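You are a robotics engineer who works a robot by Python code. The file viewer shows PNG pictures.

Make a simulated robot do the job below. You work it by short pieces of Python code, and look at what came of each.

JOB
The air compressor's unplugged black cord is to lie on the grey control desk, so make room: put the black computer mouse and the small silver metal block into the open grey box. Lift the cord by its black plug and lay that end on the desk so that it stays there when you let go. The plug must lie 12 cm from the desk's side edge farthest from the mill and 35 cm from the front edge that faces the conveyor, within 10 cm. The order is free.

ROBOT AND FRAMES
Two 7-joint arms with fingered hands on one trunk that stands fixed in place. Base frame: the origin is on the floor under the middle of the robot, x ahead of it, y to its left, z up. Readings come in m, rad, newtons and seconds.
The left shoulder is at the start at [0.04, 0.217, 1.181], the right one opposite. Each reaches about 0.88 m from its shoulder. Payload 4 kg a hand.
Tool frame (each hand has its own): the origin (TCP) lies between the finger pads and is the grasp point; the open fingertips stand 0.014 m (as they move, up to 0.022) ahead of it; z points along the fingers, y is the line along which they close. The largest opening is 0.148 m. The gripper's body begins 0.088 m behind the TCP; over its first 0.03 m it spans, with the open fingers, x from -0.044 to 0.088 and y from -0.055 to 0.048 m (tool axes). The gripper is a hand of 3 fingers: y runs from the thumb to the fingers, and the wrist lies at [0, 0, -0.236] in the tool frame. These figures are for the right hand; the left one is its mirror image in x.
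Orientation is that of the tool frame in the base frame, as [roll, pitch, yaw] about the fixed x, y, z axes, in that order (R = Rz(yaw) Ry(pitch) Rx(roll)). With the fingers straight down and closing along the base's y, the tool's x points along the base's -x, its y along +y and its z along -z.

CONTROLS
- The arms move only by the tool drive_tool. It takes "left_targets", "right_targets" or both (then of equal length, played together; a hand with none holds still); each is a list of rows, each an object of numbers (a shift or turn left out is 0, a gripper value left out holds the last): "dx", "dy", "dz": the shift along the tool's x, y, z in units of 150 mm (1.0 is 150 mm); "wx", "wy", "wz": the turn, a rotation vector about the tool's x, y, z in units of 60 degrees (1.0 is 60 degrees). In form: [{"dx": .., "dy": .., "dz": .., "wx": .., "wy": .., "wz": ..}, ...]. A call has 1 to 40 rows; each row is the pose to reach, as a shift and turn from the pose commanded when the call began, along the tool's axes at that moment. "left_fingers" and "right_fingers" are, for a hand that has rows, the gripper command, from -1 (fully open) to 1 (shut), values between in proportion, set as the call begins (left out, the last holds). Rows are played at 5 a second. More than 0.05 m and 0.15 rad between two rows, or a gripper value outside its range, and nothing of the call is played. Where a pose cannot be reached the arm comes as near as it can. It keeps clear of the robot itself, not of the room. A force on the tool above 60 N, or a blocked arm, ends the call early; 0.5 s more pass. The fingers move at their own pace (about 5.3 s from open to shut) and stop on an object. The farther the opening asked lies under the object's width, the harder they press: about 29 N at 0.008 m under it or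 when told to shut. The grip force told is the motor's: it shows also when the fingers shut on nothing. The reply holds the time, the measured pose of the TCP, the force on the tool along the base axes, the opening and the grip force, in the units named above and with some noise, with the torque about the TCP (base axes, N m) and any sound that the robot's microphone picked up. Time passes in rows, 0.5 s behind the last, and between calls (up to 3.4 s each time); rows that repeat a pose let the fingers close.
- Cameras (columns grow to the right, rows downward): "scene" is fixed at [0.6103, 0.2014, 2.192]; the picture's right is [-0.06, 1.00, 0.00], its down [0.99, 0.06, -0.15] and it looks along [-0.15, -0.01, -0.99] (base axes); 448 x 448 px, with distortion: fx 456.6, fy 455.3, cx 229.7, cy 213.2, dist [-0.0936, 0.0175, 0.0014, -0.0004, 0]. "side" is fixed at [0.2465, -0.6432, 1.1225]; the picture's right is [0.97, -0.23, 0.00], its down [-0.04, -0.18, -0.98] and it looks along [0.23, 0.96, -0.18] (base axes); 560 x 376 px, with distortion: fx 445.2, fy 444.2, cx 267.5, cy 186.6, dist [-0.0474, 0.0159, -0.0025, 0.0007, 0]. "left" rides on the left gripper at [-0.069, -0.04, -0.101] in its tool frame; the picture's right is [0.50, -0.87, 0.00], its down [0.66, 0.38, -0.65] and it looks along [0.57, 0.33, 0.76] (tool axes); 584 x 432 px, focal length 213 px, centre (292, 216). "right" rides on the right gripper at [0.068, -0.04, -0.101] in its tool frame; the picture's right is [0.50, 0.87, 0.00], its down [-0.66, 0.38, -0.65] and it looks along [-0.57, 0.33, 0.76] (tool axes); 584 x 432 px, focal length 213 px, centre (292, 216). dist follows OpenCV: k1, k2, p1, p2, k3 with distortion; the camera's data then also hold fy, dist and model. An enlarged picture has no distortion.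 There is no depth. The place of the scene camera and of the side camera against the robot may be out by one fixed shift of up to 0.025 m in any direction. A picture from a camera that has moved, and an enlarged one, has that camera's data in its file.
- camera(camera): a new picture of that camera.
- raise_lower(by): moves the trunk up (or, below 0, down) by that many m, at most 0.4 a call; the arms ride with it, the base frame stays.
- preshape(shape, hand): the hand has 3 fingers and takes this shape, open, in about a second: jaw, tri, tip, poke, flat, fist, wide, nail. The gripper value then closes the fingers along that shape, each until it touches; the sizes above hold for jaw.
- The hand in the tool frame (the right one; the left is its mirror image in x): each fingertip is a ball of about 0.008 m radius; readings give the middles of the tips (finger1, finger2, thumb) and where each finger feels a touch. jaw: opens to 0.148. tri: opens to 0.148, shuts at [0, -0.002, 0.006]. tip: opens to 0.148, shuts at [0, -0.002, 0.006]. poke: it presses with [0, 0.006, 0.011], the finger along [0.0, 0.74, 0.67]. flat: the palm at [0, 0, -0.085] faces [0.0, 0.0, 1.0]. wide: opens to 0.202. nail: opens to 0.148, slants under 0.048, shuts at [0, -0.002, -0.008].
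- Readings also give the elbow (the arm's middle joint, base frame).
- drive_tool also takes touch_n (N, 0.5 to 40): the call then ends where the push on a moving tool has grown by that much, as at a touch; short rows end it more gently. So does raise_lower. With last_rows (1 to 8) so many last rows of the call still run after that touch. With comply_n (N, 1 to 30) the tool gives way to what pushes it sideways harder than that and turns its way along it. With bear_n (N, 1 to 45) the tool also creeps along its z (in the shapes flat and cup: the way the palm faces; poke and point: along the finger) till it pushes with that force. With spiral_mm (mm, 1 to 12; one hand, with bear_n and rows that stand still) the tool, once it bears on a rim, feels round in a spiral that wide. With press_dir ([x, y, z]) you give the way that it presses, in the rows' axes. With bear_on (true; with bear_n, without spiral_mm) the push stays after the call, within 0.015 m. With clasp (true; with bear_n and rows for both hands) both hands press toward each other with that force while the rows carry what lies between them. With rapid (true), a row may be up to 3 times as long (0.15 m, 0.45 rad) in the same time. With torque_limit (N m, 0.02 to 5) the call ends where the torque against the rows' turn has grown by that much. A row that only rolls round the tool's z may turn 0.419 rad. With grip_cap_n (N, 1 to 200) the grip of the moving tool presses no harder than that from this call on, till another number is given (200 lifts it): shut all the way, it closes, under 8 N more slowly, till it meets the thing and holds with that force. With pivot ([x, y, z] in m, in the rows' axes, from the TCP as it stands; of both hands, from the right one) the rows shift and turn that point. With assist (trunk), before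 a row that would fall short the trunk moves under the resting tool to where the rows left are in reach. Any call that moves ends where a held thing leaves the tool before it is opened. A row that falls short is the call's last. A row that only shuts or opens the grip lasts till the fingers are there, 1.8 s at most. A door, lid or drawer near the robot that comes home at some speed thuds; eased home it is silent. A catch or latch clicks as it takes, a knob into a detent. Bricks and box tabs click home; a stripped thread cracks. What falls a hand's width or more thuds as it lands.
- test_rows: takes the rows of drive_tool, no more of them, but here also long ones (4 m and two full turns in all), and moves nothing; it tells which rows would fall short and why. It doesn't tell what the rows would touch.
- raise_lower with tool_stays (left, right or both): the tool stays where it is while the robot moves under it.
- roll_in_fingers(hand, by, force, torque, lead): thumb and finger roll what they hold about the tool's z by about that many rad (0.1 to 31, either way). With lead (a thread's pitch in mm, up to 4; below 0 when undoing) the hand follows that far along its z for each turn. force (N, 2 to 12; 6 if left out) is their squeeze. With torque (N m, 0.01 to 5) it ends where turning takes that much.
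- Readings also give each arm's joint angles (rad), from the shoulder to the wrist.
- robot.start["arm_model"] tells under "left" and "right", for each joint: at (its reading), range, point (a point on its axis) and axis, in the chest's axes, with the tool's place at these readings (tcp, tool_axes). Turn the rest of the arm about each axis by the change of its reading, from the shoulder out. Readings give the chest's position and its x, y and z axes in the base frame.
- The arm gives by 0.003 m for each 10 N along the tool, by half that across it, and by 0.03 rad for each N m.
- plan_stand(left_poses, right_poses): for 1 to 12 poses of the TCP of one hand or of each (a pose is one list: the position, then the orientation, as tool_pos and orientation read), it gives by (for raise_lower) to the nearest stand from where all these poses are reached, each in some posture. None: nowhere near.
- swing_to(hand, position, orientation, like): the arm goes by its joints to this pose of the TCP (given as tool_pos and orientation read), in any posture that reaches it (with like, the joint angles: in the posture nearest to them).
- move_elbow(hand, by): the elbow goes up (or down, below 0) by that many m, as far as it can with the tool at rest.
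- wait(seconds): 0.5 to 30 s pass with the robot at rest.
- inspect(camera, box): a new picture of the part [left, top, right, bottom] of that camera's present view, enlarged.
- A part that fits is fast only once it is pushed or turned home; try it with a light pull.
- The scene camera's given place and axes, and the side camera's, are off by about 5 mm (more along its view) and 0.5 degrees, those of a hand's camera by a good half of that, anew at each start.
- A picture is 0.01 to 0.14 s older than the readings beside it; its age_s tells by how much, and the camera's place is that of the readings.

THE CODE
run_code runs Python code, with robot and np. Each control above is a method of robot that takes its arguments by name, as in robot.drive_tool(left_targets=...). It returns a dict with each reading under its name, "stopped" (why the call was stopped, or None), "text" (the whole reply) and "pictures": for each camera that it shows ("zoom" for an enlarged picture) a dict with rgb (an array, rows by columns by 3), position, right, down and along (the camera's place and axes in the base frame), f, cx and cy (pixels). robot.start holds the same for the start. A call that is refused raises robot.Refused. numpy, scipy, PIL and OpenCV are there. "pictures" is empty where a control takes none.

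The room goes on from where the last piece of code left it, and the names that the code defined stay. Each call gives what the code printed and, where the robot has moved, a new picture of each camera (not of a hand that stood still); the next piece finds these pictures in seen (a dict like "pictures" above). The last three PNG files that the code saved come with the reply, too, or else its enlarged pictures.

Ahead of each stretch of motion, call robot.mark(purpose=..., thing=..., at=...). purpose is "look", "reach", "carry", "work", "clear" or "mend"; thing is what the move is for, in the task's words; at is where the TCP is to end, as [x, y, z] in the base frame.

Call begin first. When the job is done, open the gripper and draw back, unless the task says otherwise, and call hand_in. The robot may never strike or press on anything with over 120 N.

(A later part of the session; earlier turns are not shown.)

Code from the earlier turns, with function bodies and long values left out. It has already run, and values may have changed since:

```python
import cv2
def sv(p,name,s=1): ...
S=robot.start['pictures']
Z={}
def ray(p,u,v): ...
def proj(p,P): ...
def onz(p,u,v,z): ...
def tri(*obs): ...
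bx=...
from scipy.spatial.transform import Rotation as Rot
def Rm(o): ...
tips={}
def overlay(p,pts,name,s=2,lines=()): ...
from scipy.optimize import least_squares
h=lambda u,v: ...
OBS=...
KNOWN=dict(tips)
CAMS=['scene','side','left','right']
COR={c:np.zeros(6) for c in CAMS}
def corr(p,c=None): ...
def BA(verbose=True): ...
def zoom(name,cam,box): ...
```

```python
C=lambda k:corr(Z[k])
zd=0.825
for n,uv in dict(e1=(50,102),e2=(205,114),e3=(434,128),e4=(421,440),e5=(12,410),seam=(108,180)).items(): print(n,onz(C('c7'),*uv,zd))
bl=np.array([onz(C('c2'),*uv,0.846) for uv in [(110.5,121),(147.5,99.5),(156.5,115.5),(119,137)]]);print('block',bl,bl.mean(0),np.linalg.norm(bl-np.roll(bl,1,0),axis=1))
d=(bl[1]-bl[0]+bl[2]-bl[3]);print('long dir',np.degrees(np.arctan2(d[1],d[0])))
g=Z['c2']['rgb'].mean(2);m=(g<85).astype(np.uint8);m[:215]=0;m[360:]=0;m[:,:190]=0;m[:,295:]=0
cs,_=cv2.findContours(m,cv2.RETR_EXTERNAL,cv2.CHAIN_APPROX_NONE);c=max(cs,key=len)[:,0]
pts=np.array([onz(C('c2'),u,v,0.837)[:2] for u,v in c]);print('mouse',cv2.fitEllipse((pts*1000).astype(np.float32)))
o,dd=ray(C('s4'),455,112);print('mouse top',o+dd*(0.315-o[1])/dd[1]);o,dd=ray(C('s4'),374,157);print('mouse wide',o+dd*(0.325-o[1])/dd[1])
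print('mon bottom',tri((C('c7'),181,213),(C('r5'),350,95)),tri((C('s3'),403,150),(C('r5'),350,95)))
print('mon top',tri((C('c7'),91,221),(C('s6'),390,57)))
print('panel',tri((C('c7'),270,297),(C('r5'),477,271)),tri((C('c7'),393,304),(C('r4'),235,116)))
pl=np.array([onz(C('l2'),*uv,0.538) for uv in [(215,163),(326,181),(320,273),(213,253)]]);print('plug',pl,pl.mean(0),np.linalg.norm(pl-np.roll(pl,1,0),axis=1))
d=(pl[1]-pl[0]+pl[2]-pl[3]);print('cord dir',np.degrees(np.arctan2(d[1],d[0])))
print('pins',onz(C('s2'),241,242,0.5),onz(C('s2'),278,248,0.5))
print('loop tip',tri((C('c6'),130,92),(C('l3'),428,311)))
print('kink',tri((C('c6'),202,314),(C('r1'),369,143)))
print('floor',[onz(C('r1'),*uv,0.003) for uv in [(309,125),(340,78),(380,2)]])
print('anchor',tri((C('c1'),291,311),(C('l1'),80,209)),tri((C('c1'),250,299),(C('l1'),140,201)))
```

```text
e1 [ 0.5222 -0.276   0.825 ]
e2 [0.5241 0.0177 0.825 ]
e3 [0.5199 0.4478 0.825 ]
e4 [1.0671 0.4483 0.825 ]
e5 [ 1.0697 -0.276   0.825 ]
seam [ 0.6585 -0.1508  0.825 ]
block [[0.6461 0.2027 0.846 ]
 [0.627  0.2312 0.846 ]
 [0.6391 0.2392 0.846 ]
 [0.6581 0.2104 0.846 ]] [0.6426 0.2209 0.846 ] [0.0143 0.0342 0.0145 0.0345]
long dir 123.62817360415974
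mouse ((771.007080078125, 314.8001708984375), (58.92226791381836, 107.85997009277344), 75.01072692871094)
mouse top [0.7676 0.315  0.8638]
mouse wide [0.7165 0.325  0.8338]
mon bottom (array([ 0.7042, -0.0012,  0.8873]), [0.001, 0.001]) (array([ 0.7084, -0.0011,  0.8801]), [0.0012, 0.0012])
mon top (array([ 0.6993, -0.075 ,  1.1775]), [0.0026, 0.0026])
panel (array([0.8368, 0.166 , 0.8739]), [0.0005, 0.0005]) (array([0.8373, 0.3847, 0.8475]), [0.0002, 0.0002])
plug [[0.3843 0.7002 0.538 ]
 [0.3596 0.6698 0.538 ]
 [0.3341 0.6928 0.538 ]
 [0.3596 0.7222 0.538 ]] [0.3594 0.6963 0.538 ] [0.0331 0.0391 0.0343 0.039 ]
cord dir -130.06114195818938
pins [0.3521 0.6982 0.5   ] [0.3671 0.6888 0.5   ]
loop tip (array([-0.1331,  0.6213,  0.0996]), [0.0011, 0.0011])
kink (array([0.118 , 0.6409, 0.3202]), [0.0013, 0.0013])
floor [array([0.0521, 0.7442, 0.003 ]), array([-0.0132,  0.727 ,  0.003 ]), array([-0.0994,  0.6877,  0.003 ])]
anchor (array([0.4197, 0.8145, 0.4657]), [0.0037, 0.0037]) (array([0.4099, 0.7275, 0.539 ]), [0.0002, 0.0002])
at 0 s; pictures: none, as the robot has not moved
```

```python
from scipy.spatial.transform import Slerp, RotationSpline
from scipy.interpolate import CubicSpline, PchipInterpolator
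R0=np.diag([-1.,1,-1])
def Rt(thumb_deg,tilt=0,tilt_dir=0):
    # thumb lies toward azimuth thumb_deg; fingers lean forward by tilt toward azimuth tilt_dir
    a=np.radians(tilt_dir)
    return Rot.from_rotvec(np.radians(tilt)*np.array([np.sin(a),-np.cos(a),0])).as_matrix()@Rot.from_euler('z',thumb_deg+90,degrees=True).as_matrix()@R0
def pose6(p,R): return [float(x) for x in list(p)+list(Rot.from_matrix(R).as_euler('xyz'))]
last=robot.start
CMD={hh:(np.array(last[hh+'_tool_pos']),Rm(last[hh+'_orientation'])) for hh in['left','right']}
def meas(hh='left'): return np.array(last[hh+'_tool_pos']),Rm(last[hh+'_orientation'])
def path(start,wps,step=0.03,rstep=0.11,n=None,ease=True):
    W=[start]+[(np.array(p,float),R) for p,R in wps]
    L=[max(np.linalg.norm(b[0]-a[0])/step,Rot.from_matrix(a[1].T@b[1]).magnitude()/rstep,1e-3) for a,b in zip(W,W[1:])]
    t=np.r_[0,np.cumsum(L)]
    f=PchipInterpolator(t,np.array([w[0] for w in W]));sl=Slerp(t,Rot.from_matrix([w[1] for w in W]))
    if n is None: n=int(np.ceil(t[-1]))+(3 if ease else 0)
    v=np.ones(n)
    if ease: i=np.arange(n);v=np.minimum(1,np.minimum((i+1)/3.5,(n-i)/4))
    s=np.minimum(np.cumsum(v)/v.sum()*t[-1],t[-1])
    return [(f(x),sl(x).as_matrix()) for x in s]
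def rows(start,poses):
    out=[]
    for p,R in poses:
        d=start[1].T@(p-start[0])/0.15;w=Rot.from_matrix(start[1].T@R).as_rotvec()/np.radians(60)
        out.append(dict(zip(['dx','dy','dz','wx','wy','wz'],map(float,np.r_[d,w]))))
    return out
def show(r,hh='left'):
    print('stopped',r['stopped'],'t',r['time'])
    print('\n'.join(l for l in r['text'].split('\n') if not l.startswith(('right_' if hh=='left' else 'left_','chest axes','time'))))
def go(wps,fingers=None,step=0.03,rstep=0.11,n=None,ease=True,hold=0,test=False,**kw):
    global last
    ps=path(CMD['left'],wps,step,rstep,n,ease);ps+= [ps[-1]]*hold
    rr=rows(CMD['left'],ps)
    if test: print(len(rr),robot.test_rows(left_targets=rr)['text']);return ps
    if fingers is not None: kw['left_fingers']=fingers
    last=robot.drive_tool(left_targets=rr,**kw)
    m=meas();CMD['left']=ps[-1] if (last['stopped'] is None and np.linalg.norm(m[0]-ps[-1][0])<0.003) else m
    show(last);return last
print(Rt(-15,28,-15))
for tl in [20,24,26,28,30,32]:
    print(tl,robot.plan_stand(left_poses=[pose6([0.771,0.315,0.857],Rt(-15,tl,-15))])['text'])
print(robot.plan_stand(left_poses=[pose6([0.639,0.218,0.848],Rt(33.6)),pose6([0.36,0.696,0.543],Rt(50)),pose6([0.64,0.1,0.87],Rt(-70)),pose6([0.55,-0.02,0.85],Rt(10))])['text'])
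pl_=path(CMD['left'],[([0.635,0.218,1.083],Rt(33.6))],n=22);pr_=path(CMD['right'],[([0.47,-0.28,1.25],Rt(-120))],n=22)
print(robot.test_rows(left_targets=rows(CMD['left'],pl_),right_targets=rows(CMD['right'],pr_))['text'])
```

```text
[[-0.2588 -0.8529  0.4535]
 [-0.9659  0.2285 -0.1215]
 [ 0.     -0.4695 -0.8829]]
20 by: None
24 by: None
26 by: None
28 by: None
30 by: None
32 by: None
by: None
left hand would fall short: row 17, 18, 19, 20, 21, 22 (row 17: joint 1, 2 at its end (1 is at the shoulder); short by 0.008 m and 0.052 rad; another posture of the arm reaches the last pose; with assist the robot looks for a place from which the rows are in reach)
left fingertips at the last pose, as now bent (base frame): [[0.561, 0.253, 1.078], [0.64, 0.135, 1.079], [0.703, 0.263, 1.078]]
right fingertips at the last pose, as now bent (base frame): [[0.428, -0.21, 1.245], [0.551, -0.281, 1.245], [0.428, -0.352, 1.245]]
at 0 s; pictures: scene, side
```

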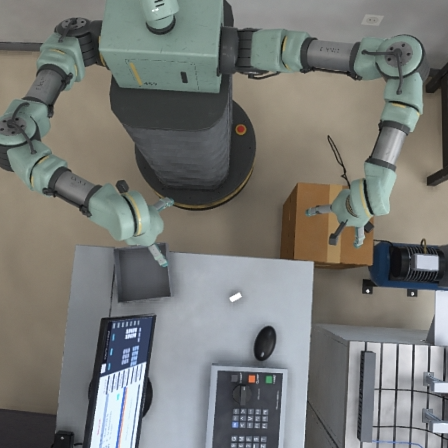

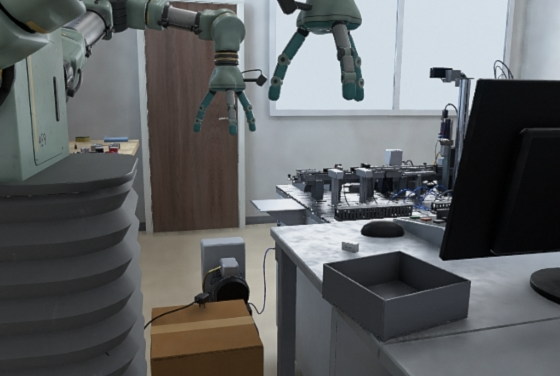

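```python
AM=robot.start['arm_model']
def FK(q,hh='left',dz=0):
    m=AM[hh];R=np.eye(3);t=np.zeros(3);pts=[]
    for i in range(7):
        p=np.array(m['point'][i]);a=np.array(m['axis'][i]);a=a/np.linalg.norm(a)
        pts.append(R@p+t)
        Q=Rot.from_rotvec(a*(q[i]-m['at'][i])).as_matrix()
        t=t+R@(p-Q@p);R=R@Q
    B=np.array(robot.start['chest axes']).T;c=np.array(robot.start['chest position'])+[0,0,dz]
    return B@(R@np.array(m['tcp'])+t)+c,B@R@np.array(m['tool_axes']).T,np.array(pts)@B.T+c
print(FK(AM['left']['at']))
lo,hi=np.array(AM['left']['range']).T
for e in [0.035,0.1,0.2,0.3,0.4,0.5,0.6,0.8]:
    q=np.array(AM['left']['at']);q[3]=e;p=FK(q)[2];print(e,np.linalg.norm(p[5]-p[1]))
def IK(p,R,q0,dz=0,hh='left',w=1e-3):
    def f(q):
        a,b,_=FK(q,hh,dz);return np.r_[a-p,0.2*Rot.from_matrix(b.T@R).as_rotvec(),w*(q-q0)]
    s=least_squares(f,np.clip(q0,lo+.021,hi-.021),bounds=(lo+.02,hi-.02));return s.x,np.linalg.norm(s.fun[:6])
for nm,p,R in [('blk',[0.639,0.218,0.848],Rt(33.6)),('blk10',[0.639,0.218,0.848],Rt(33.6,10,0)),('plug',[0.36,0.696,0.543],Rt(50)),('tgt',[0.64,0.1,0.87],Rt(-70)),('box',[0.55,-0.02,0.85],Rt(10))]+[('m%d'%t,[0.771,0.315,0.857],Rt(-15,t,5)) for t in (26,30,34,38,45)]:
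    print(nm,robot.plan_stand(left_poses=[pose6(p,R)])['text'])
```

```text
(array([0.4106, 0.4677, 1.0857]), array([[-1.    , -0.0005,  0.0035],
       [-0.0005,  1.    ,  0.0012],
       [-0.0035,  0.0012, -1.    ]]), array([[0.0399, 0.1465, 1.1814],
       [0.0399, 0.2167, 1.1813],
       [0.0606, 0.3087, 1.2371],
       [0.1385, 0.519 , 1.3634],
       [0.2322, 0.5191, 1.3599],
       [0.4098, 0.4674, 1.3215],
       [0.41  , 0.4675, 1.2665]]))
0.035 0.6438181009564498
0.1 0.6450800386126463
0.2 0.6457151429703678
0.3 0.6447656486919011
0.4 0.6422340565594515
0.5 0.6381270423592934
0.6 0.6324554498356988
0.8 0.6164826763892952
blk by: -0.1
blk10 by: -0.1
plug by: -0.3
tgt by: -0.1
box by: 0.0
m26 by: None
m30 by: None
m34 by: -0.1
m38 by: -0.1
m45 by: -0.1
at 0 s; pictures: scene, side
```

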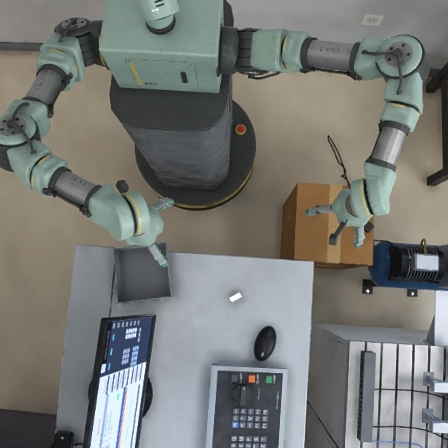

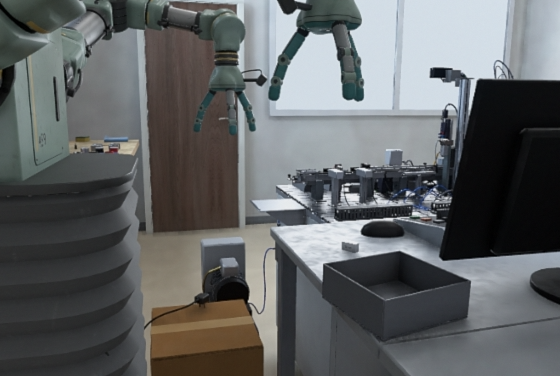

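```python
qs=np.array(AM['left']['at'])
seed=np.array([1.9,0.2,-1.6,0.7,-1.7,2.0,0.5])
for nm,p,R,dz in [('pre',[0.625,0.218,1.083],Rt(33.6),0),('blk',[0.639,0.218,0.848],Rt(33.6),-.17),('plug',[0.36,0.696,0.543],Rt(50),-.17),('plug2',[0.36,0.696,0.543],Rt(140),-.17),('tgt',[0.64,0.1,0.87],Rt(-70),-.17),('box',[0.55,-0.02,0.85],Rt(10),-.17),('mbox',[0.6,-0.06,0.86],Rt(0,30,0),-.17)]+[('m%d'%t,[0.771,0.315,0.857],Rt(-15,t,-15),-.17) for t in (28,30,34)]:
    q,e=IK(np.array(p),R,seed,dz);pt=FK(q,dz=dz)[2];print(nm,q.round(2),round(e,4),pt[3].round(3),np.linalg.norm(pt[5]-pt[1]).round(3))
    if nm=='pre':qpre=q
for s in np.linspace(0,1,11):
    a,b,c=FK(qs+(qpre-qs)*s);print(a.round(3),b[:,2].round(2),c[3].round(2))
```

```text
pre [ 1.91  0.4  -1.85  0.95 -1.9   2.01  0.44] 0.0 [0.371 0.331 1.29 ] 0.601
blk [ 1.79  0.39 -1.83  0.93 -1.91  1.89  0.49] 0.0 [0.382 0.328 1.08 ] 0.603
plug [ 1.01  1.2  -1.7   0.75 -1.5   1.16 -0.  ] 0.0 [0.173 0.546 0.923] 0.621
plug2 [ 1.02  1.2  -1.72  0.75 -1.49  1.15  1.57] 0.0 [0.174 0.546 0.923] 0.621
tgt [ 1.83  0.13 -1.89  0.78 -1.8   1.9  -1.23] 0.0 [0.396 0.235 1.097] 0.618
box [ 1.8   0.08 -1.72  1.2  -1.9   1.86  0.69] 0.0 [0.398 0.215 1.089] 0.567
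mbox [ 1.79  0.05 -1.72  1.45 -2.35  1.65  0.96] 0.0 [0.398 0.206 1.087] 0.524
m28 [ 1.67  0.41 -1.63  0.48 -1.8   1.37 -0.6 ] 0.0 [0.386 0.334 1.044] 0.639
m30 [ 1.66  0.47 -1.62  0.6  -1.82  1.32 -0.51] 0.0 [0.379 0.353 1.041] 0.632
m34 [ 1.64  0.55 -1.59  0.77 -1.85  1.22 -0.38] 0.0 [0.367 0.381 1.035] 0.619
[0.411 0.468 1.086] [ 0.  0. -1.] [0.14 0.52 1.36]
[0.382 0.528 1.068] [ 0.06 -0.11 -0.99] [0.09 0.55 1.32]
[0.364 0.555 1.025] [ 0.11 -0.24 -0.96] [0.06 0.57 1.26]
[0.367 0.548 0.972] [ 0.12 -0.38 -0.92] [0.06 0.58 1.2 ]
[0.392 0.511 0.925] [ 0.1  -0.51 -0.86] [0.09 0.58 1.14]
[0.432 0.454 0.897] [ 0.04 -0.59 -0.81] [0.15 0.56 1.1 ]
[0.478 0.389 0.891] [-0.04 -0.61 -0.79] [0.21 0.53 1.09]
[0.523 0.325 0.909] [-0.12 -0.56 -0.82] [0.27 0.49 1.11]
[0.562 0.273 0.946] [-0.15 -0.43 -0.89] [0.33 0.44 1.15]
[0.597 0.238 1.003] [-0.12 -0.24 -0.96] [0.36 0.39 1.22]
[0.625 0.218 1.083] [-0. -0. -1.] [0.37 0.33 1.29]
at 0 s; pictures: none, as the robot has not moved
```

```python
pr_=path(CMD['right'],[([0.48,-0.29,1.22],Rt(-115))],step=0.035)
robot.mark(purpose='clear',thing='open grey box',at=[0.48,-0.29,1.22])
last=robot.drive_tool(right_targets=rows(CMD['right'],pr_));CMD['right']=pr_[-1];show(last,'right')
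robot.mark(purpose='reach',thing='small silver metal block',at=[0.638,0.218,0.85])
for z in [1.07,1.04]:
    try:
        last=robot.swing_to(hand='left',position=[0.62,0.23,z],orientation=pose6([0,0,0],Rt(20))[3:],like=[1.85,0.4,-1.8,0.9,-1.85,1.95,0.25]);show(last);CMD['left']=meas();break
    except robot.Refused as e: print('refused',e)
```

```text
stopped None t 3.7
right_tool_pos: [0.4796, -0.2912, 1.2214]
right_orientation: [3.14, 0.0, 2.704]
right_wrist_force: [-0.3, -0.4, 0.7]
right_ft_torque: [0.02, 0.01, 0.01]
right_gripper_width: 0.1477
right_grasp_force: 0.0
right_shape: jaw
right_fingertips: [[0.0714, 0.041, 0.0058], [-0.0704, 0.0418, 0.0062], [0.0001, -0.0822, 0.0059]]
right_joint angles: [2.37, 0.738, -1.965, 1.477, -1.829, 2.251, 1.883]
right_elbow: [0.2497, -0.4381, 1.3763]
right joints allow a turn about the tool's z of: [1.396, -4.887]
trunk travel left (down, up): [-0.352, 0.154]
chest position: [0.0037, 0.0015, 1.1803]
stopped None t 10.1
left_tool_pos: [0.6194, 0.2303, 1.0695]
left_orientation: [3.141, 0.001, -1.218]
left_wrist_force: [0.0, -0.3, 0.5]
left_ft_torque: [0.01, 0.03, 0.02]
left_gripper_width: 0.1477
left_grasp_force: 0.1
left_shape: jaw
left_fingertips: [[-0.0713, 0.0413, 0.006], [0.071, 0.0407, 0.0069], [-0.0005, -0.0825, 0.0057]]
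left_joint angles: [1.901, 0.459, -1.829, 1.049, -1.922, 1.988, 0.255]
left_elbow: [0.3634, 0.3502, 1.2846]
trunk travel left (down, up): [-0.352, 0.154]
chest position: [0.0053, 0.0002, 1.1808]
at 10 s; pictures: scene, right, left, side
```

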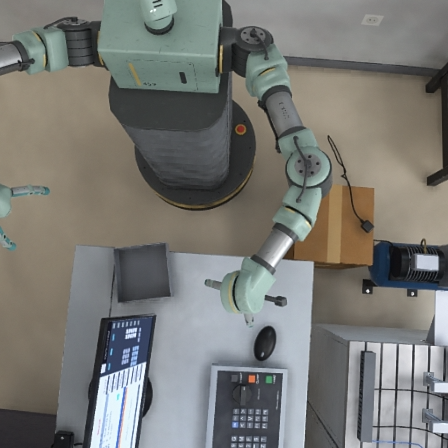

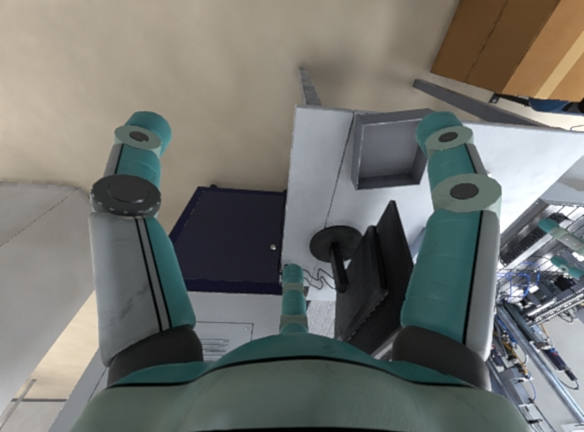

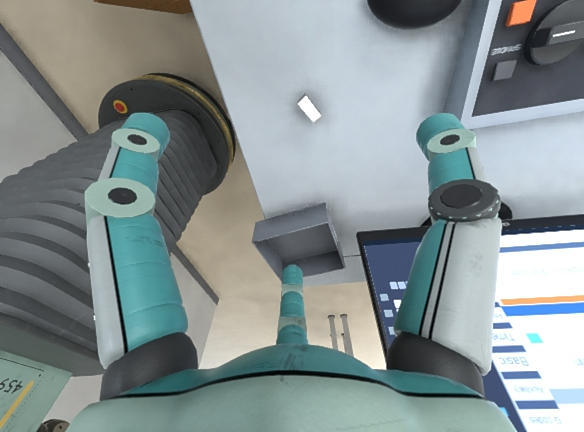

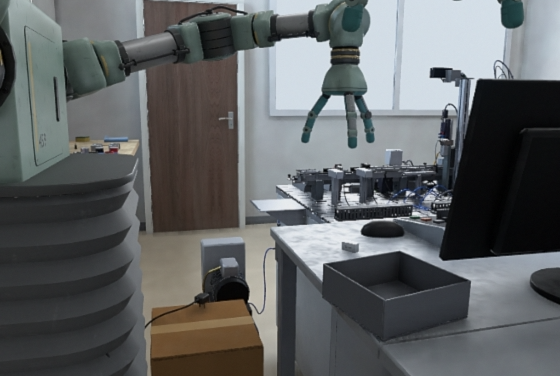

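```python
zoom('l4','left',[265,75,355,140]);zoom('c8','scene',[335,190,410,265]);zoom('r6','right',[150,170,584,432])
overlay(C('l4'),list(bl),'a.png',s=1)
sv(Z['c8'],'b.png',2);sv(Z['r6'],'c.png',2)
```

```text
at 10 s; pictures: a.png, b.png, c.png
```

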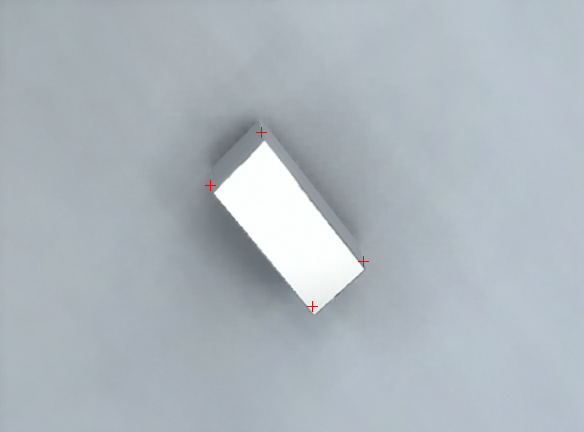

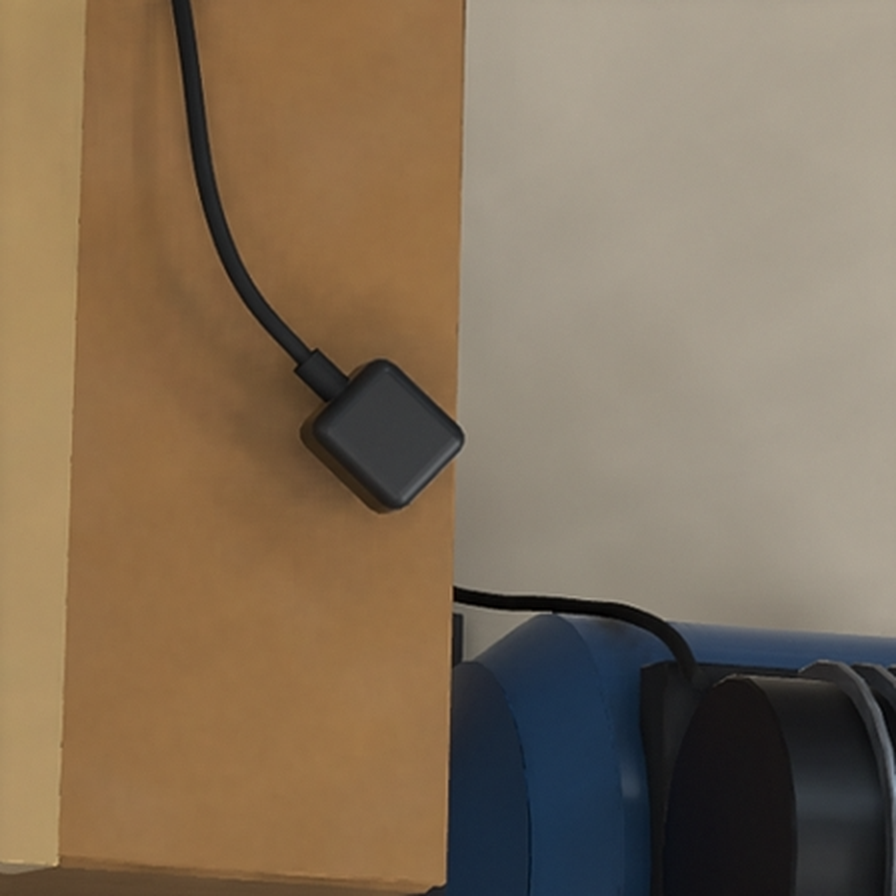

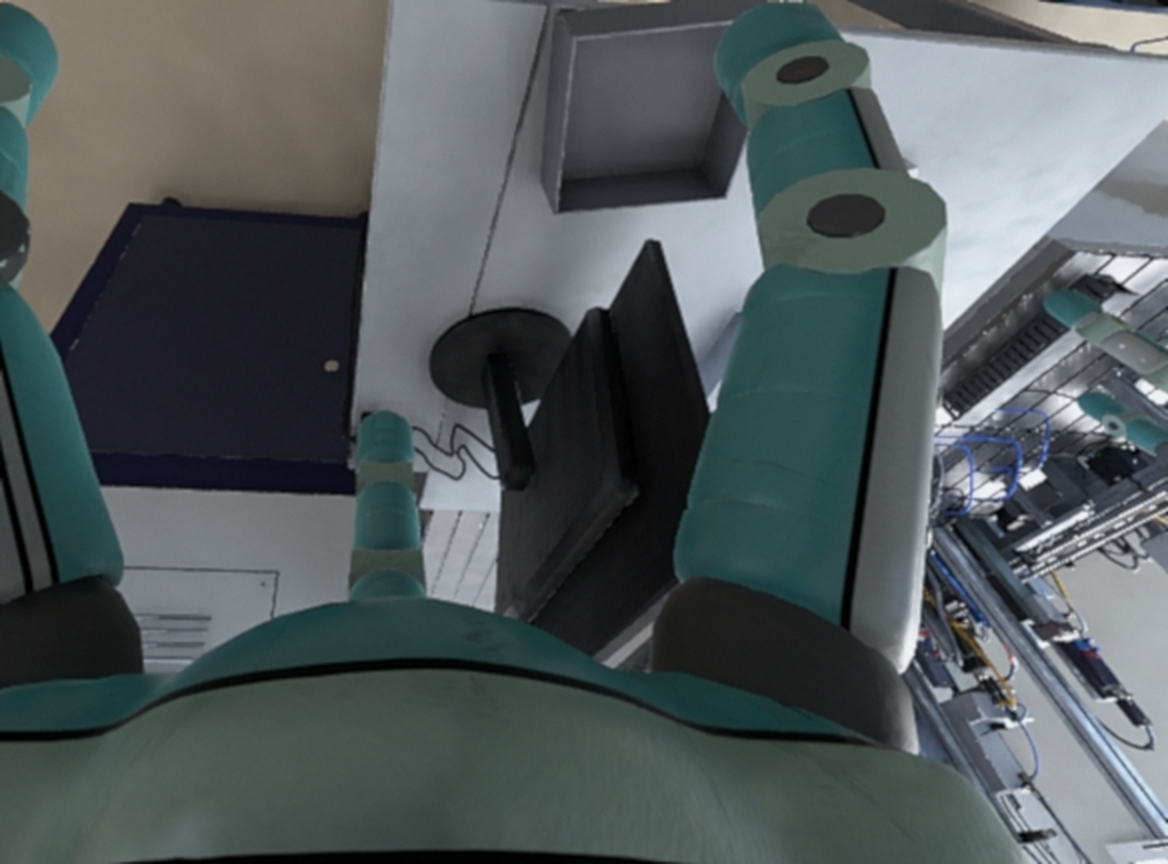

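```python
OBS['block'].append(('l4',289.5,229));OBS['plug'].append(('c8',*h(391,434)))
P=BA(False);print(P['block'],P['deskc'],P['plug'])
def az(a): return np.array([np.cos(np.radians(a)),np.sin(np.radians(a)),0])
def atz(p,z): return np.array([p[0],p[1],z])
pb=P['block']-0.005*az(33.6)
go([(atz(pb,0.99),Rt(33.6))],fingers=0.4,step=0.025)
last=robot.raise_lower(by=-0.1);show(last);CMD['left']=(atz(pb,0.89),Rt(33.6))
zoom('s7','side',[300,170,410,260]);
```

```text
scene [-0.0064  0.0043  0.0107] [ 0.0049 -0.006  -0.0131]
side [0.0034 0.0085 0.0149] [ 0.0016  0.0029 -0.0047]
left [-0.0006  0.0017  0.0022] [-0.0043 -0.0003 -0.0029]
right [-0.001  -0.0003  0.0029] [-0.0028  0.0018  0.003 ]
[0.643  0.2205 0.8469] [0.5207 0.448  0.8237] [0.3611 0.694  0.5426]
stopped None t 12.0
left_tool_pos: [0.6396, 0.2154, 0.9909]
left_orientation: [3.141, 0.004, -0.99]
left_wrist_force: [-0.5, 0.9, 0.4]
left_ft_torque: [0.01, -0.02, -0.01]
left_gripper_width: 0.0448
left_grasp_force: 0.1
left_shape: jaw
left_fingertips: [[-0.025, 0.0137, 0.0052], [0.0246, 0.0131, 0.0045], [-0.0003, -0.0319, 0.0061]]
left_joint angles: [1.742, 0.417, -1.787, 0.991, -1.955, 1.859, 0.546]
left_elbow: [0.3827, 0.3375, 1.2345]
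left joints allow a turn about the tool's z of: [3.491, -2.618]
trunk travel left (down, up): [-0.352, 0.154]
chest position: [0.0053, 0.0001, 1.1808]
stopped None t 13.9
left_tool_pos: [0.6392, 0.2157, 0.8932]
left_orientation: [-3.14, 0.002, -0.99]
left_wrist_force: [-1.0, 0.3, 0.6]
left_ft_torque: [0.02, -0.01, 0.01]
left_gripper_width: 0.043
left_grasp_force: 0.0
left_shape: jaw
left_fingertips: [[-0.0264, 0.0146, 0.0056], [0.0258, 0.0144, 0.0063], [-0.0001, -0.0299, 0.0061]]
left_joint angles: [1.751, 0.414, -1.806, 0.99, -1.932, 1.845, 0.55]
left_elbow: [0.3811, 0.3371, 1.1383]
trunk travel left (down, up): [-0.252, 0.254]
chest position: [0.0049, -0.0007, 1.0822]
at 14 s; pictures: scene, right, left, side, 051_zoom.png
```

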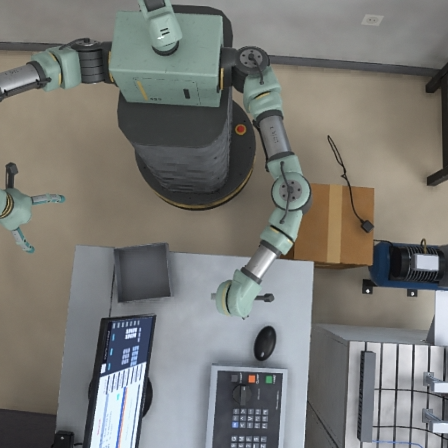

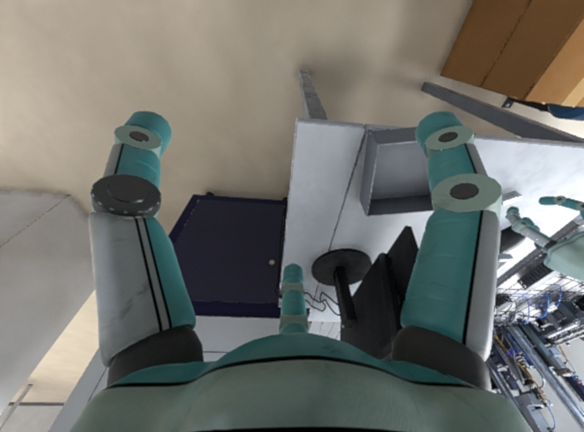

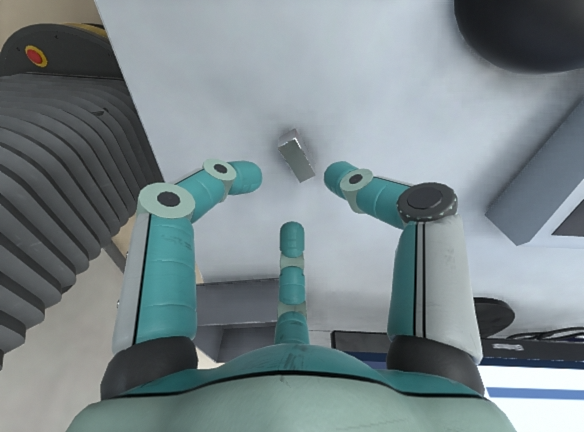

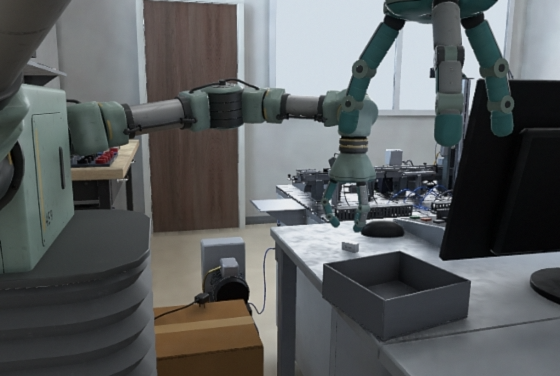

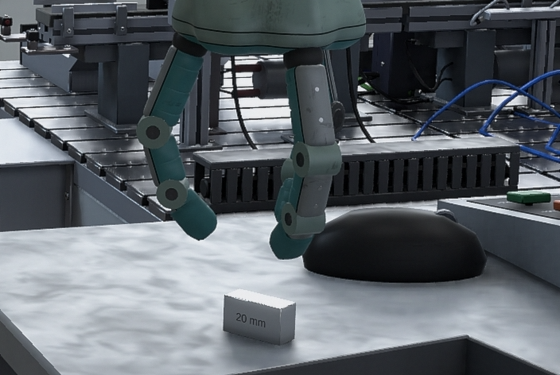

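```python
Z['l5']=dict(seen['left'],cam='left');zoom('l6','left',[250,115,345,195])
t,R=meas()
for a,b in [((166,199),(152,133)),((217,168),(171,195))]:
    p,e=tri((C('l5'),*a),(C('s7'),*b));print(R.T@(p-t),e)
    o,d=ray(C('l5'),*a);o=R.T@(o-t);d=R.T@d;n=np.array([-0.5,-0.866,0]);q=o+d*(0.010-o@n)/(d@n);print('r',q@[-0.866,0.5,0],'z',q[2])
bl2=bl-bl.mean(0)+P['block']
overlay(C('l6'),list(bl2)+[atz(p,0.8255) for p in bl2],'a.png',s=2)
overlay(C('s7'),list(bl2)+[atz(p,0.8255) for p in bl2]+[t+R@np.array(f) for f in last['left_fingertips']],'b.png',s=2)
```

```text
[-0.0508  0.0269 -0.0392] [0.0001, 0.0001]
r 0.055559341525474995 z -0.04699231683854749
[-0.042   0.021  -0.0066] [0.0003, 0.0003]
r 0.04643209257906472 z -0.01747015361879463
at 14 s; pictures: a.png, b.png
```

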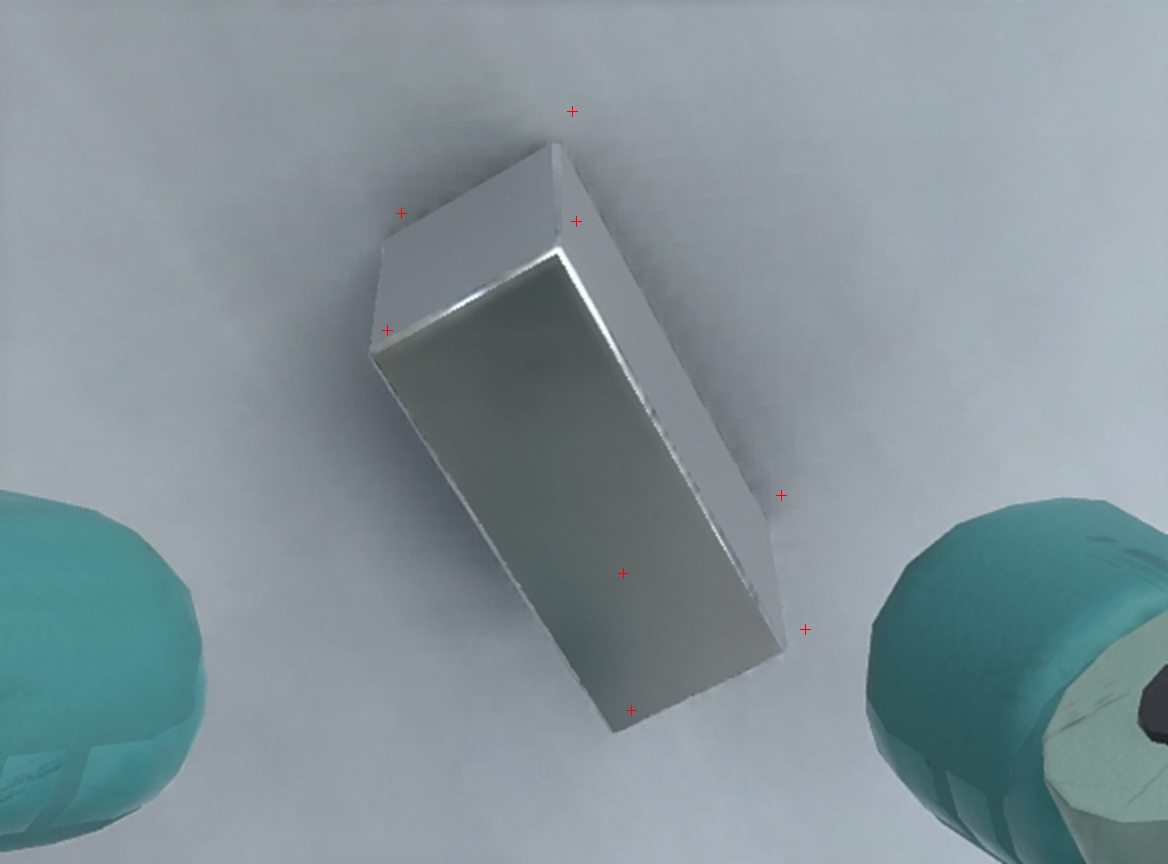

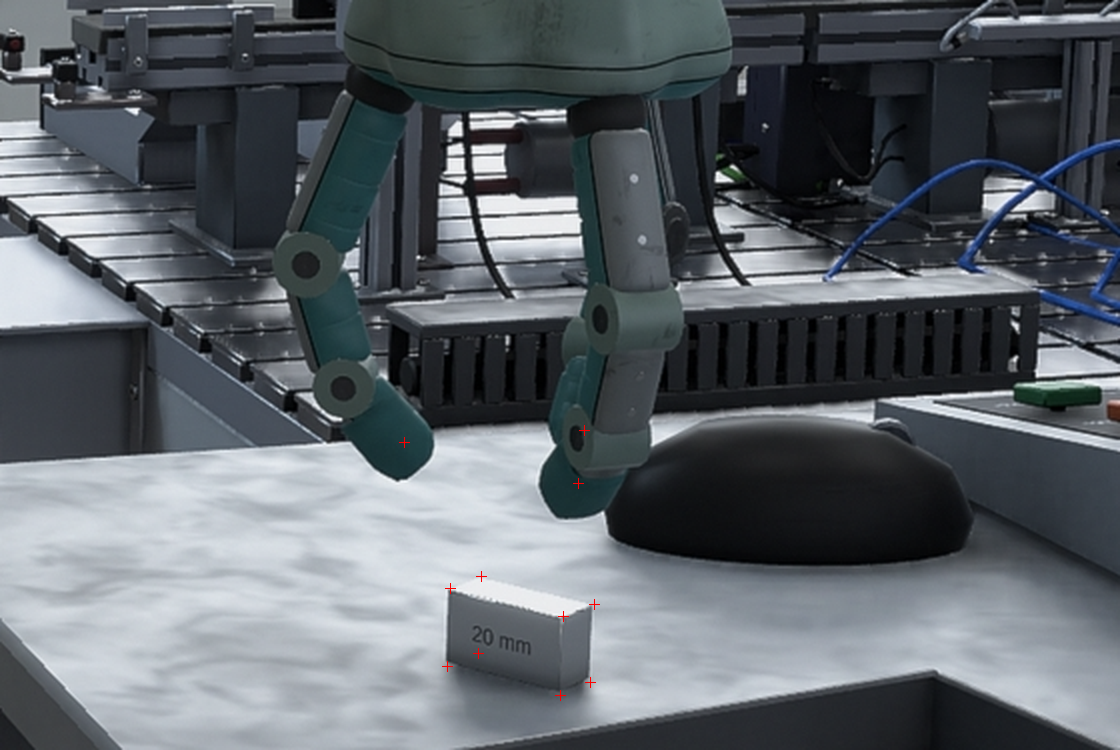

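```python
zd=0.8265
pb=pb+[-0.0007,-0.001,0]
CMD['left']=(np.array([0.639,0.2165,0.8922]),Rt(33.4))
robot.mark(purpose='reach',thing='small silver metal block',at=list(atz(pb,0.844)))
go([(atz(pb,0.8445),Rt(33.6))],step=0.012)
go([CMD['left']],fingers=1,n=1,ease=False,grip_cap_n=12)
zoom('l7','left',[212,140,372,280]);zoom('s8','side',[300,190,410,280]);
```

```text
stopped None t 15.8
left_tool_pos: [0.6393, 0.2159, 0.8441]
left_orientation: [3.141, 0.004, -0.99]
left_wrist_force: [0.7, 0.3, 1.0]
left_ft_torque: [-0.01, 0.02, 0.01]
left_gripper_width: 0.043
left_grasp_force: 0.0
left_shape: jaw
left_fingertips: [[-0.0264, 0.0146, 0.0056], [0.0258, 0.0144, 0.0063], [-0.0001, -0.0299, 0.0061]]
left_joint angles: [1.665, 0.422, -1.794, 1.005, -1.946, 1.758, 0.604]
left_elbow: [0.3819, 0.3404, 1.1098]
left joints allow a turn about the tool's z of: [3.491, -2.443]
trunk travel left (down, up): [-0.252, 0.254]
chest position: [0.0053, -0.0007, 1.0822]
stopped None t 18.0
left_tool_pos: [0.6391, 0.2159, 0.844]
left_orientation: [3.141, 0.004, -0.99]
left_wrist_force: [0.2, -0.9, -0.7]
left_mean force: [0.05, 0.05, 0.03]
left_ft_torque: [-0.01, -0.03, 0.0]
left_gripper_width: 0.0168
left_grasp_force: 12.0
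left_shape: jaw
left_fingertips: [[-0.0066, 0.0058, 0.0036], [0.0071, 0.006, 0.0033], [-0.0001, -0.0197, 0.0053]]
left_touch: [[-0.0062, 0.0022, 0.0044], [0.0046, 0.0015, 0.0049], [-0.0002, -0.0138, 0.0065]]
left_joint angles: [1.665, 0.422, -1.794, 1.007, -1.946, 1.758, 0.604]
left_elbow: [0.386, 0.3407, 1.1093]
left joints allow a turn about the tool's z of: [3.491, -2.443]
trunk travel left (down, up): [-0.252, 0.254]
chest position: [0.0053, -0.0007, 1.0822]
at 18 s; pictures: scene, left, side, 056_zoom.png, 057_zoom.png
```

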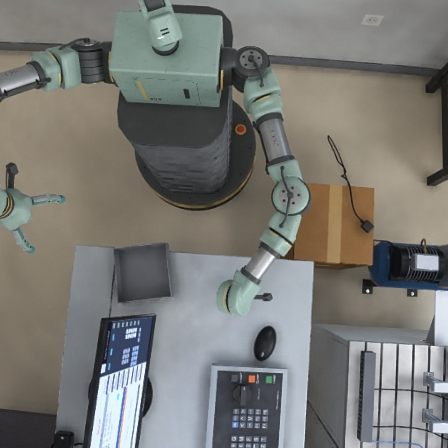

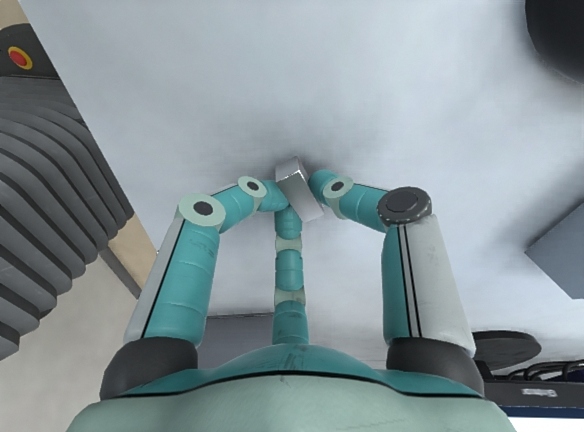

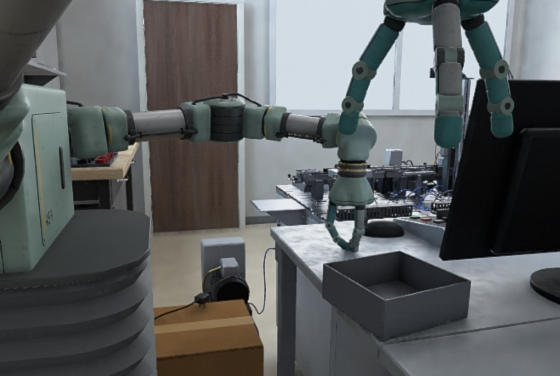

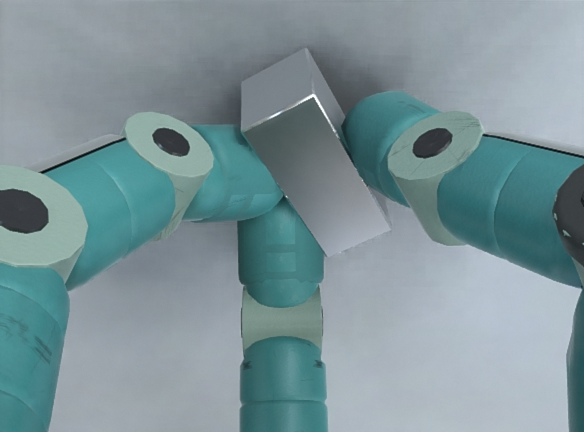

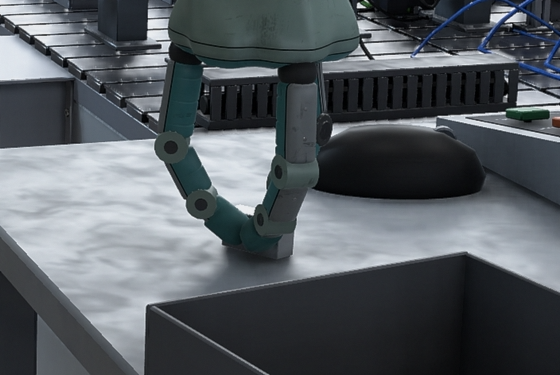

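```python
Z['l8']=dict(seen['left'],cam='left');t,R=meas()
for a,b in [((202,208),(171,147)),((251,186),(201,204))]:
    p,e=tri((C('l8'),*a),(C('s8'),*b));q=R.T@(p-t);print(q,q@[-.866,.5,0],e)
BC=np.array([P['box'+k] for k in 'ABCD']);bc=BC.mean(0);ux=(BC[2]-BC[1]+BC[3]-BC[0]);baz=np.degrees(np.arctan2(ux[1],ux[0]));print(bc,baz,np.linalg.norm(BC-np.roll(BC,1,0),axis=1))
U,V=az(baz),az(baz+90);hu,hv=0.0765,0.074;rim=0.887;fl=zd+0.003
def handpts(p,R,rs):
    out=[]
    for d,r in zip([[-.866,.5,0],[.866,.5,0],[0,-1,0]],rs):
        d=np.array(d);r1=np.interp(r,[.009,.03,.05,.082],[.046,.0575,.064,.069]);r2=np.interp(r,[.009,.03,.05,.082],[.028,.047,.063,.08])
        J=[d*.037+[0,0,-.088],d*r1+[0,0,-.04],d*r2+[0,0,-.008],d*r+[0,0,.006]];rad=[.011,.012,.011,.008]
        for i in range(3):
            for s in np.linspace(0,1,6): out.append(np.r_[p+R@(J[i]*(1-s)+J[i+1]*s),rad[i]*(1-s)+rad[i+1]*s])
    return np.array(out)
def wallclr(H):
    u=(H[:,:3]-bc)@U;v=(H[:,:3]-bc)@V;d=np.minimum(hu-abs(u),hv-abs(v));dz=np.maximum(H[:,2]-rim,0)
    return (np.where(dz>0,np.hypot(d,dz),d)-H[:,3]).min()
def blockpts(c,a): return np.array([np.r_[atz(c+az(a)*i+az(a+90)*j,fl+k),0] for i in(-.007,.007) for j in(-.017,0,.017) for k in(0.005,.02)])
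def mousepts(c,a): return np.array([np.r_[atz(c+az(a)*.054*np.cos(s)+az(a+90)*.0295*np.sin(s),fl+.01),0] for s in np.linspace(0,6.28,30)])
def pd(A,B): return (np.linalg.norm(A[:,None,:3]-B[None,:,:3],axis=2)-A[:,None,3]-B[None,:,3]).min()
def ev(x):
    cb=bc+U*x[0]+V*x[1];cm=bc+U*x[3]+V*x[4]
    Hb=handpts(atz(cb-0.007*az(x[2]),fl+.0175),Rt(x[2]),[.02,.02,.024])
    Hm=handpts(atz(cm+0.005*az(x[5]),fl+.027),Rt(x[5],30,x[5]),[.049]*3);M=mousepts(cm,x[5]);B=blockpts(cb,x[2])
    return np.array([wallclr(Hb),wallclr(Hm),wallclr(M),pd(B,M),pd(B,Hm)])
from scipy.optimize import differential_evolution
for ab in [(-30,50),(50,130)]:
  for am in [(-60,-15),(-15,20)]:
    s=differential_evolution(lambda x:-ev(x).min(),[(-.05,.05),(-.05,.05),ab,(-.03,.03),(-.03,.03),am],maxiter=35,popsize=10,seed=1,polish=False);print(s.x,ev(s.x))
```

```text
[-0.0413  0.0189 -0.0361] 0.045240967639738595 [0.0007, 0.0007]
[-0.0266  0.0109 -0.0065] 0.028498088214296925 [0.0007, 0.0007]
[ 0.5907 -0.054   0.8862] 10.743542169788336 [0.1581 0.1526 0.1576 0.1523]
[ -0.0003  -0.0068   6.1152   0.014   -0.0182 -29.6155] [0.0129 0.0104 0.0144 0.0116 0.0164]
[-0.0084  0.0065 26.419  -0.0008  0.0058 18.5839] [0.0122 0.0074 0.022  0.0115 0.0175]
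[ -0.0012  -0.005   94.7835   0.014   -0.0191 -28.6157] [0.015  0.0104 0.0138 0.0115 0.0185]
[ -0.0042  -0.0012 101.0627   0.0065  -0.0144 -11.7957] [0.0154 0.0088 0.0189 0.0109 0.0165]
at 18 s; pictures: none, as the robot has not moved
```

```python
_s=np.linspace(0,6.28,30)
def mousepts(c,a):
    Q=np.concatenate([c+k*(np.outer(np.cos(_s),az(a))*.054+np.outer(np.sin(_s),az(a+90))*.0295) for k in(1,.75,.5,.25)]);Q[:,2]=fl+.01
    return np.c_[Q,np.repeat([0,.007,.014,.021],30)]
for ab in [(-30,50),(50,130)]:
  for am in [(-60,-15),(-15,20)]:
    s=differential_evolution(lambda x:-ev(x).min(),[(-.05,.05),(-.05,.05),ab,(-.04,.04),(-.04,.04),am],maxiter=45,popsize=10,seed=1,polish=False);print(s.x,ev(s.x))
```

```text
[ -0.0245   0.0104  11.1781   0.0268  -0.0142 -41.5486] [0.0067 0.0067 0.0093 0.0069 0.0069]
[ 0.0216  0.0285 47.8582 -0.0029 -0.0129 -4.591 ] [0.005  0.005  0.021  0.0054 0.0048]
[ -0.0342   0.0139 129.7571   0.0163  -0.0253 -26.0515] [0.0069 0.0064 0.0087 0.0064 0.034 ]
[  0.0345   0.0138  71.6769   0.0034  -0.016  -12.997 ] [0.0066 0.0065 0.0223 0.0065 0.0072]
at 18 s; pictures: none, as the robot has not moved
```

```python
cb=bc+U*-0.025+V*0.010;pB=cb-0.007*az(11)
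robot.mark(purpose='carry',thing='small silver metal block',at=list(atz(pB,0.847)))
W=[(atz(pb,0.875),Rt(33.6)),([0.62,0.17,0.925],Rt(29)),(atz(pB+[0.012,0.04,0],0.93),Rt(14)),(atz(pB,0.905),Rt(11))]
go(W,test=True)
go(W,step=0.028)
zoom('s9','side',[300,190,480,345]);zoom('c9','scene',[95,225,195,325]);
```

```text
15 every row is in reach
left fingertips at the last pose, as now bent (base frame): [[0.551, -0.044, 0.902], [0.553, -0.057, 0.901], [0.578, -0.046, 0.899]]
stopped stopped in row 10 (left hand): the held thing left the tool; the commanded pose is now the measured one t 20.2
left_tool_pos: [0.5903, 0.072, 0.9308]
left_orientation: [-3.14, 0.002, -1.204]
left_wrist_force: [1.5, -0.8, 0.0]
left_ft_torque: [-0.04, -0.01, -0.01]
left_gripper_width: 0.0039
left_grasp_force: 0.0
left_shape: jaw
left_fingertips: [[-0.0078, 0.0041, 0.0065], [0.0058, 0.003, 0.0061], [0.0003, -0.0123, 0.0063]]
left_joint angles: [1.82, 0.243, -1.756, 1.175, -1.906, 1.881, 0.674]
left_elbow: [0.3911, 0.2727, 1.1671]
left joints allow a turn about the tool's z of: [3.665, -2.443]
trunk travel left (down, up): [-0.253, 0.253]
chest position: [0.0059, -0.0012, 1.0816]
stopped in row 10 (left hand): the held thing left the tool; the commanded pose is now the measured one
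at 20 s; pictures: scene, left, side, 061_zoom.png, 062_zoom.png
```

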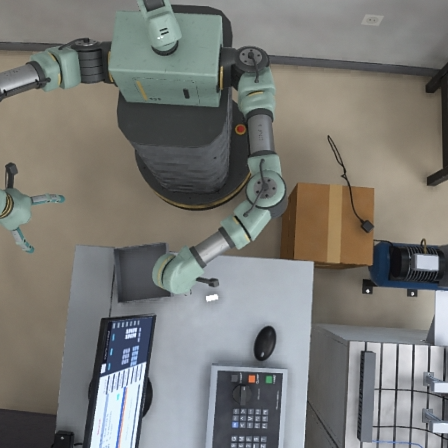

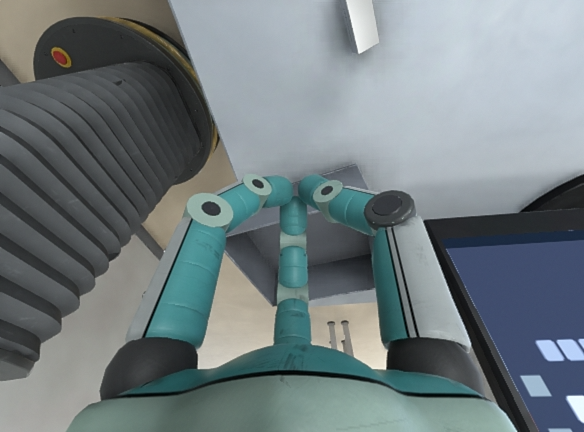

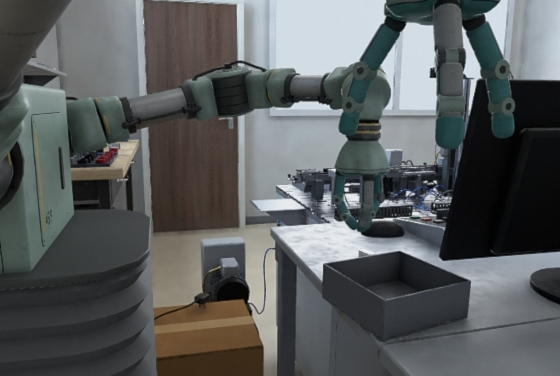

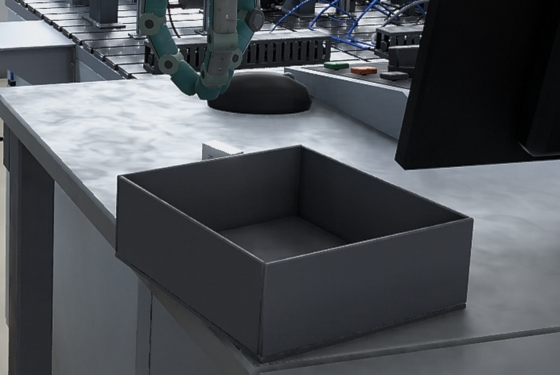

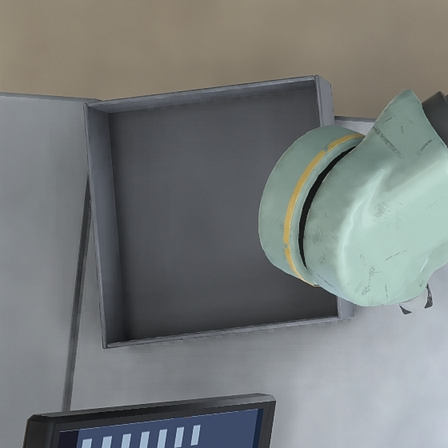

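```python
zoom('c10','scene',[175,260,250,335]);zoom('l9','left',[315,0,405,67]);zoom('s10','side',[330,225,420,285]);
```

```text
at 20 s; pictures: 064_zoom.png, 065_zoom.png, 066_zoom.png
```

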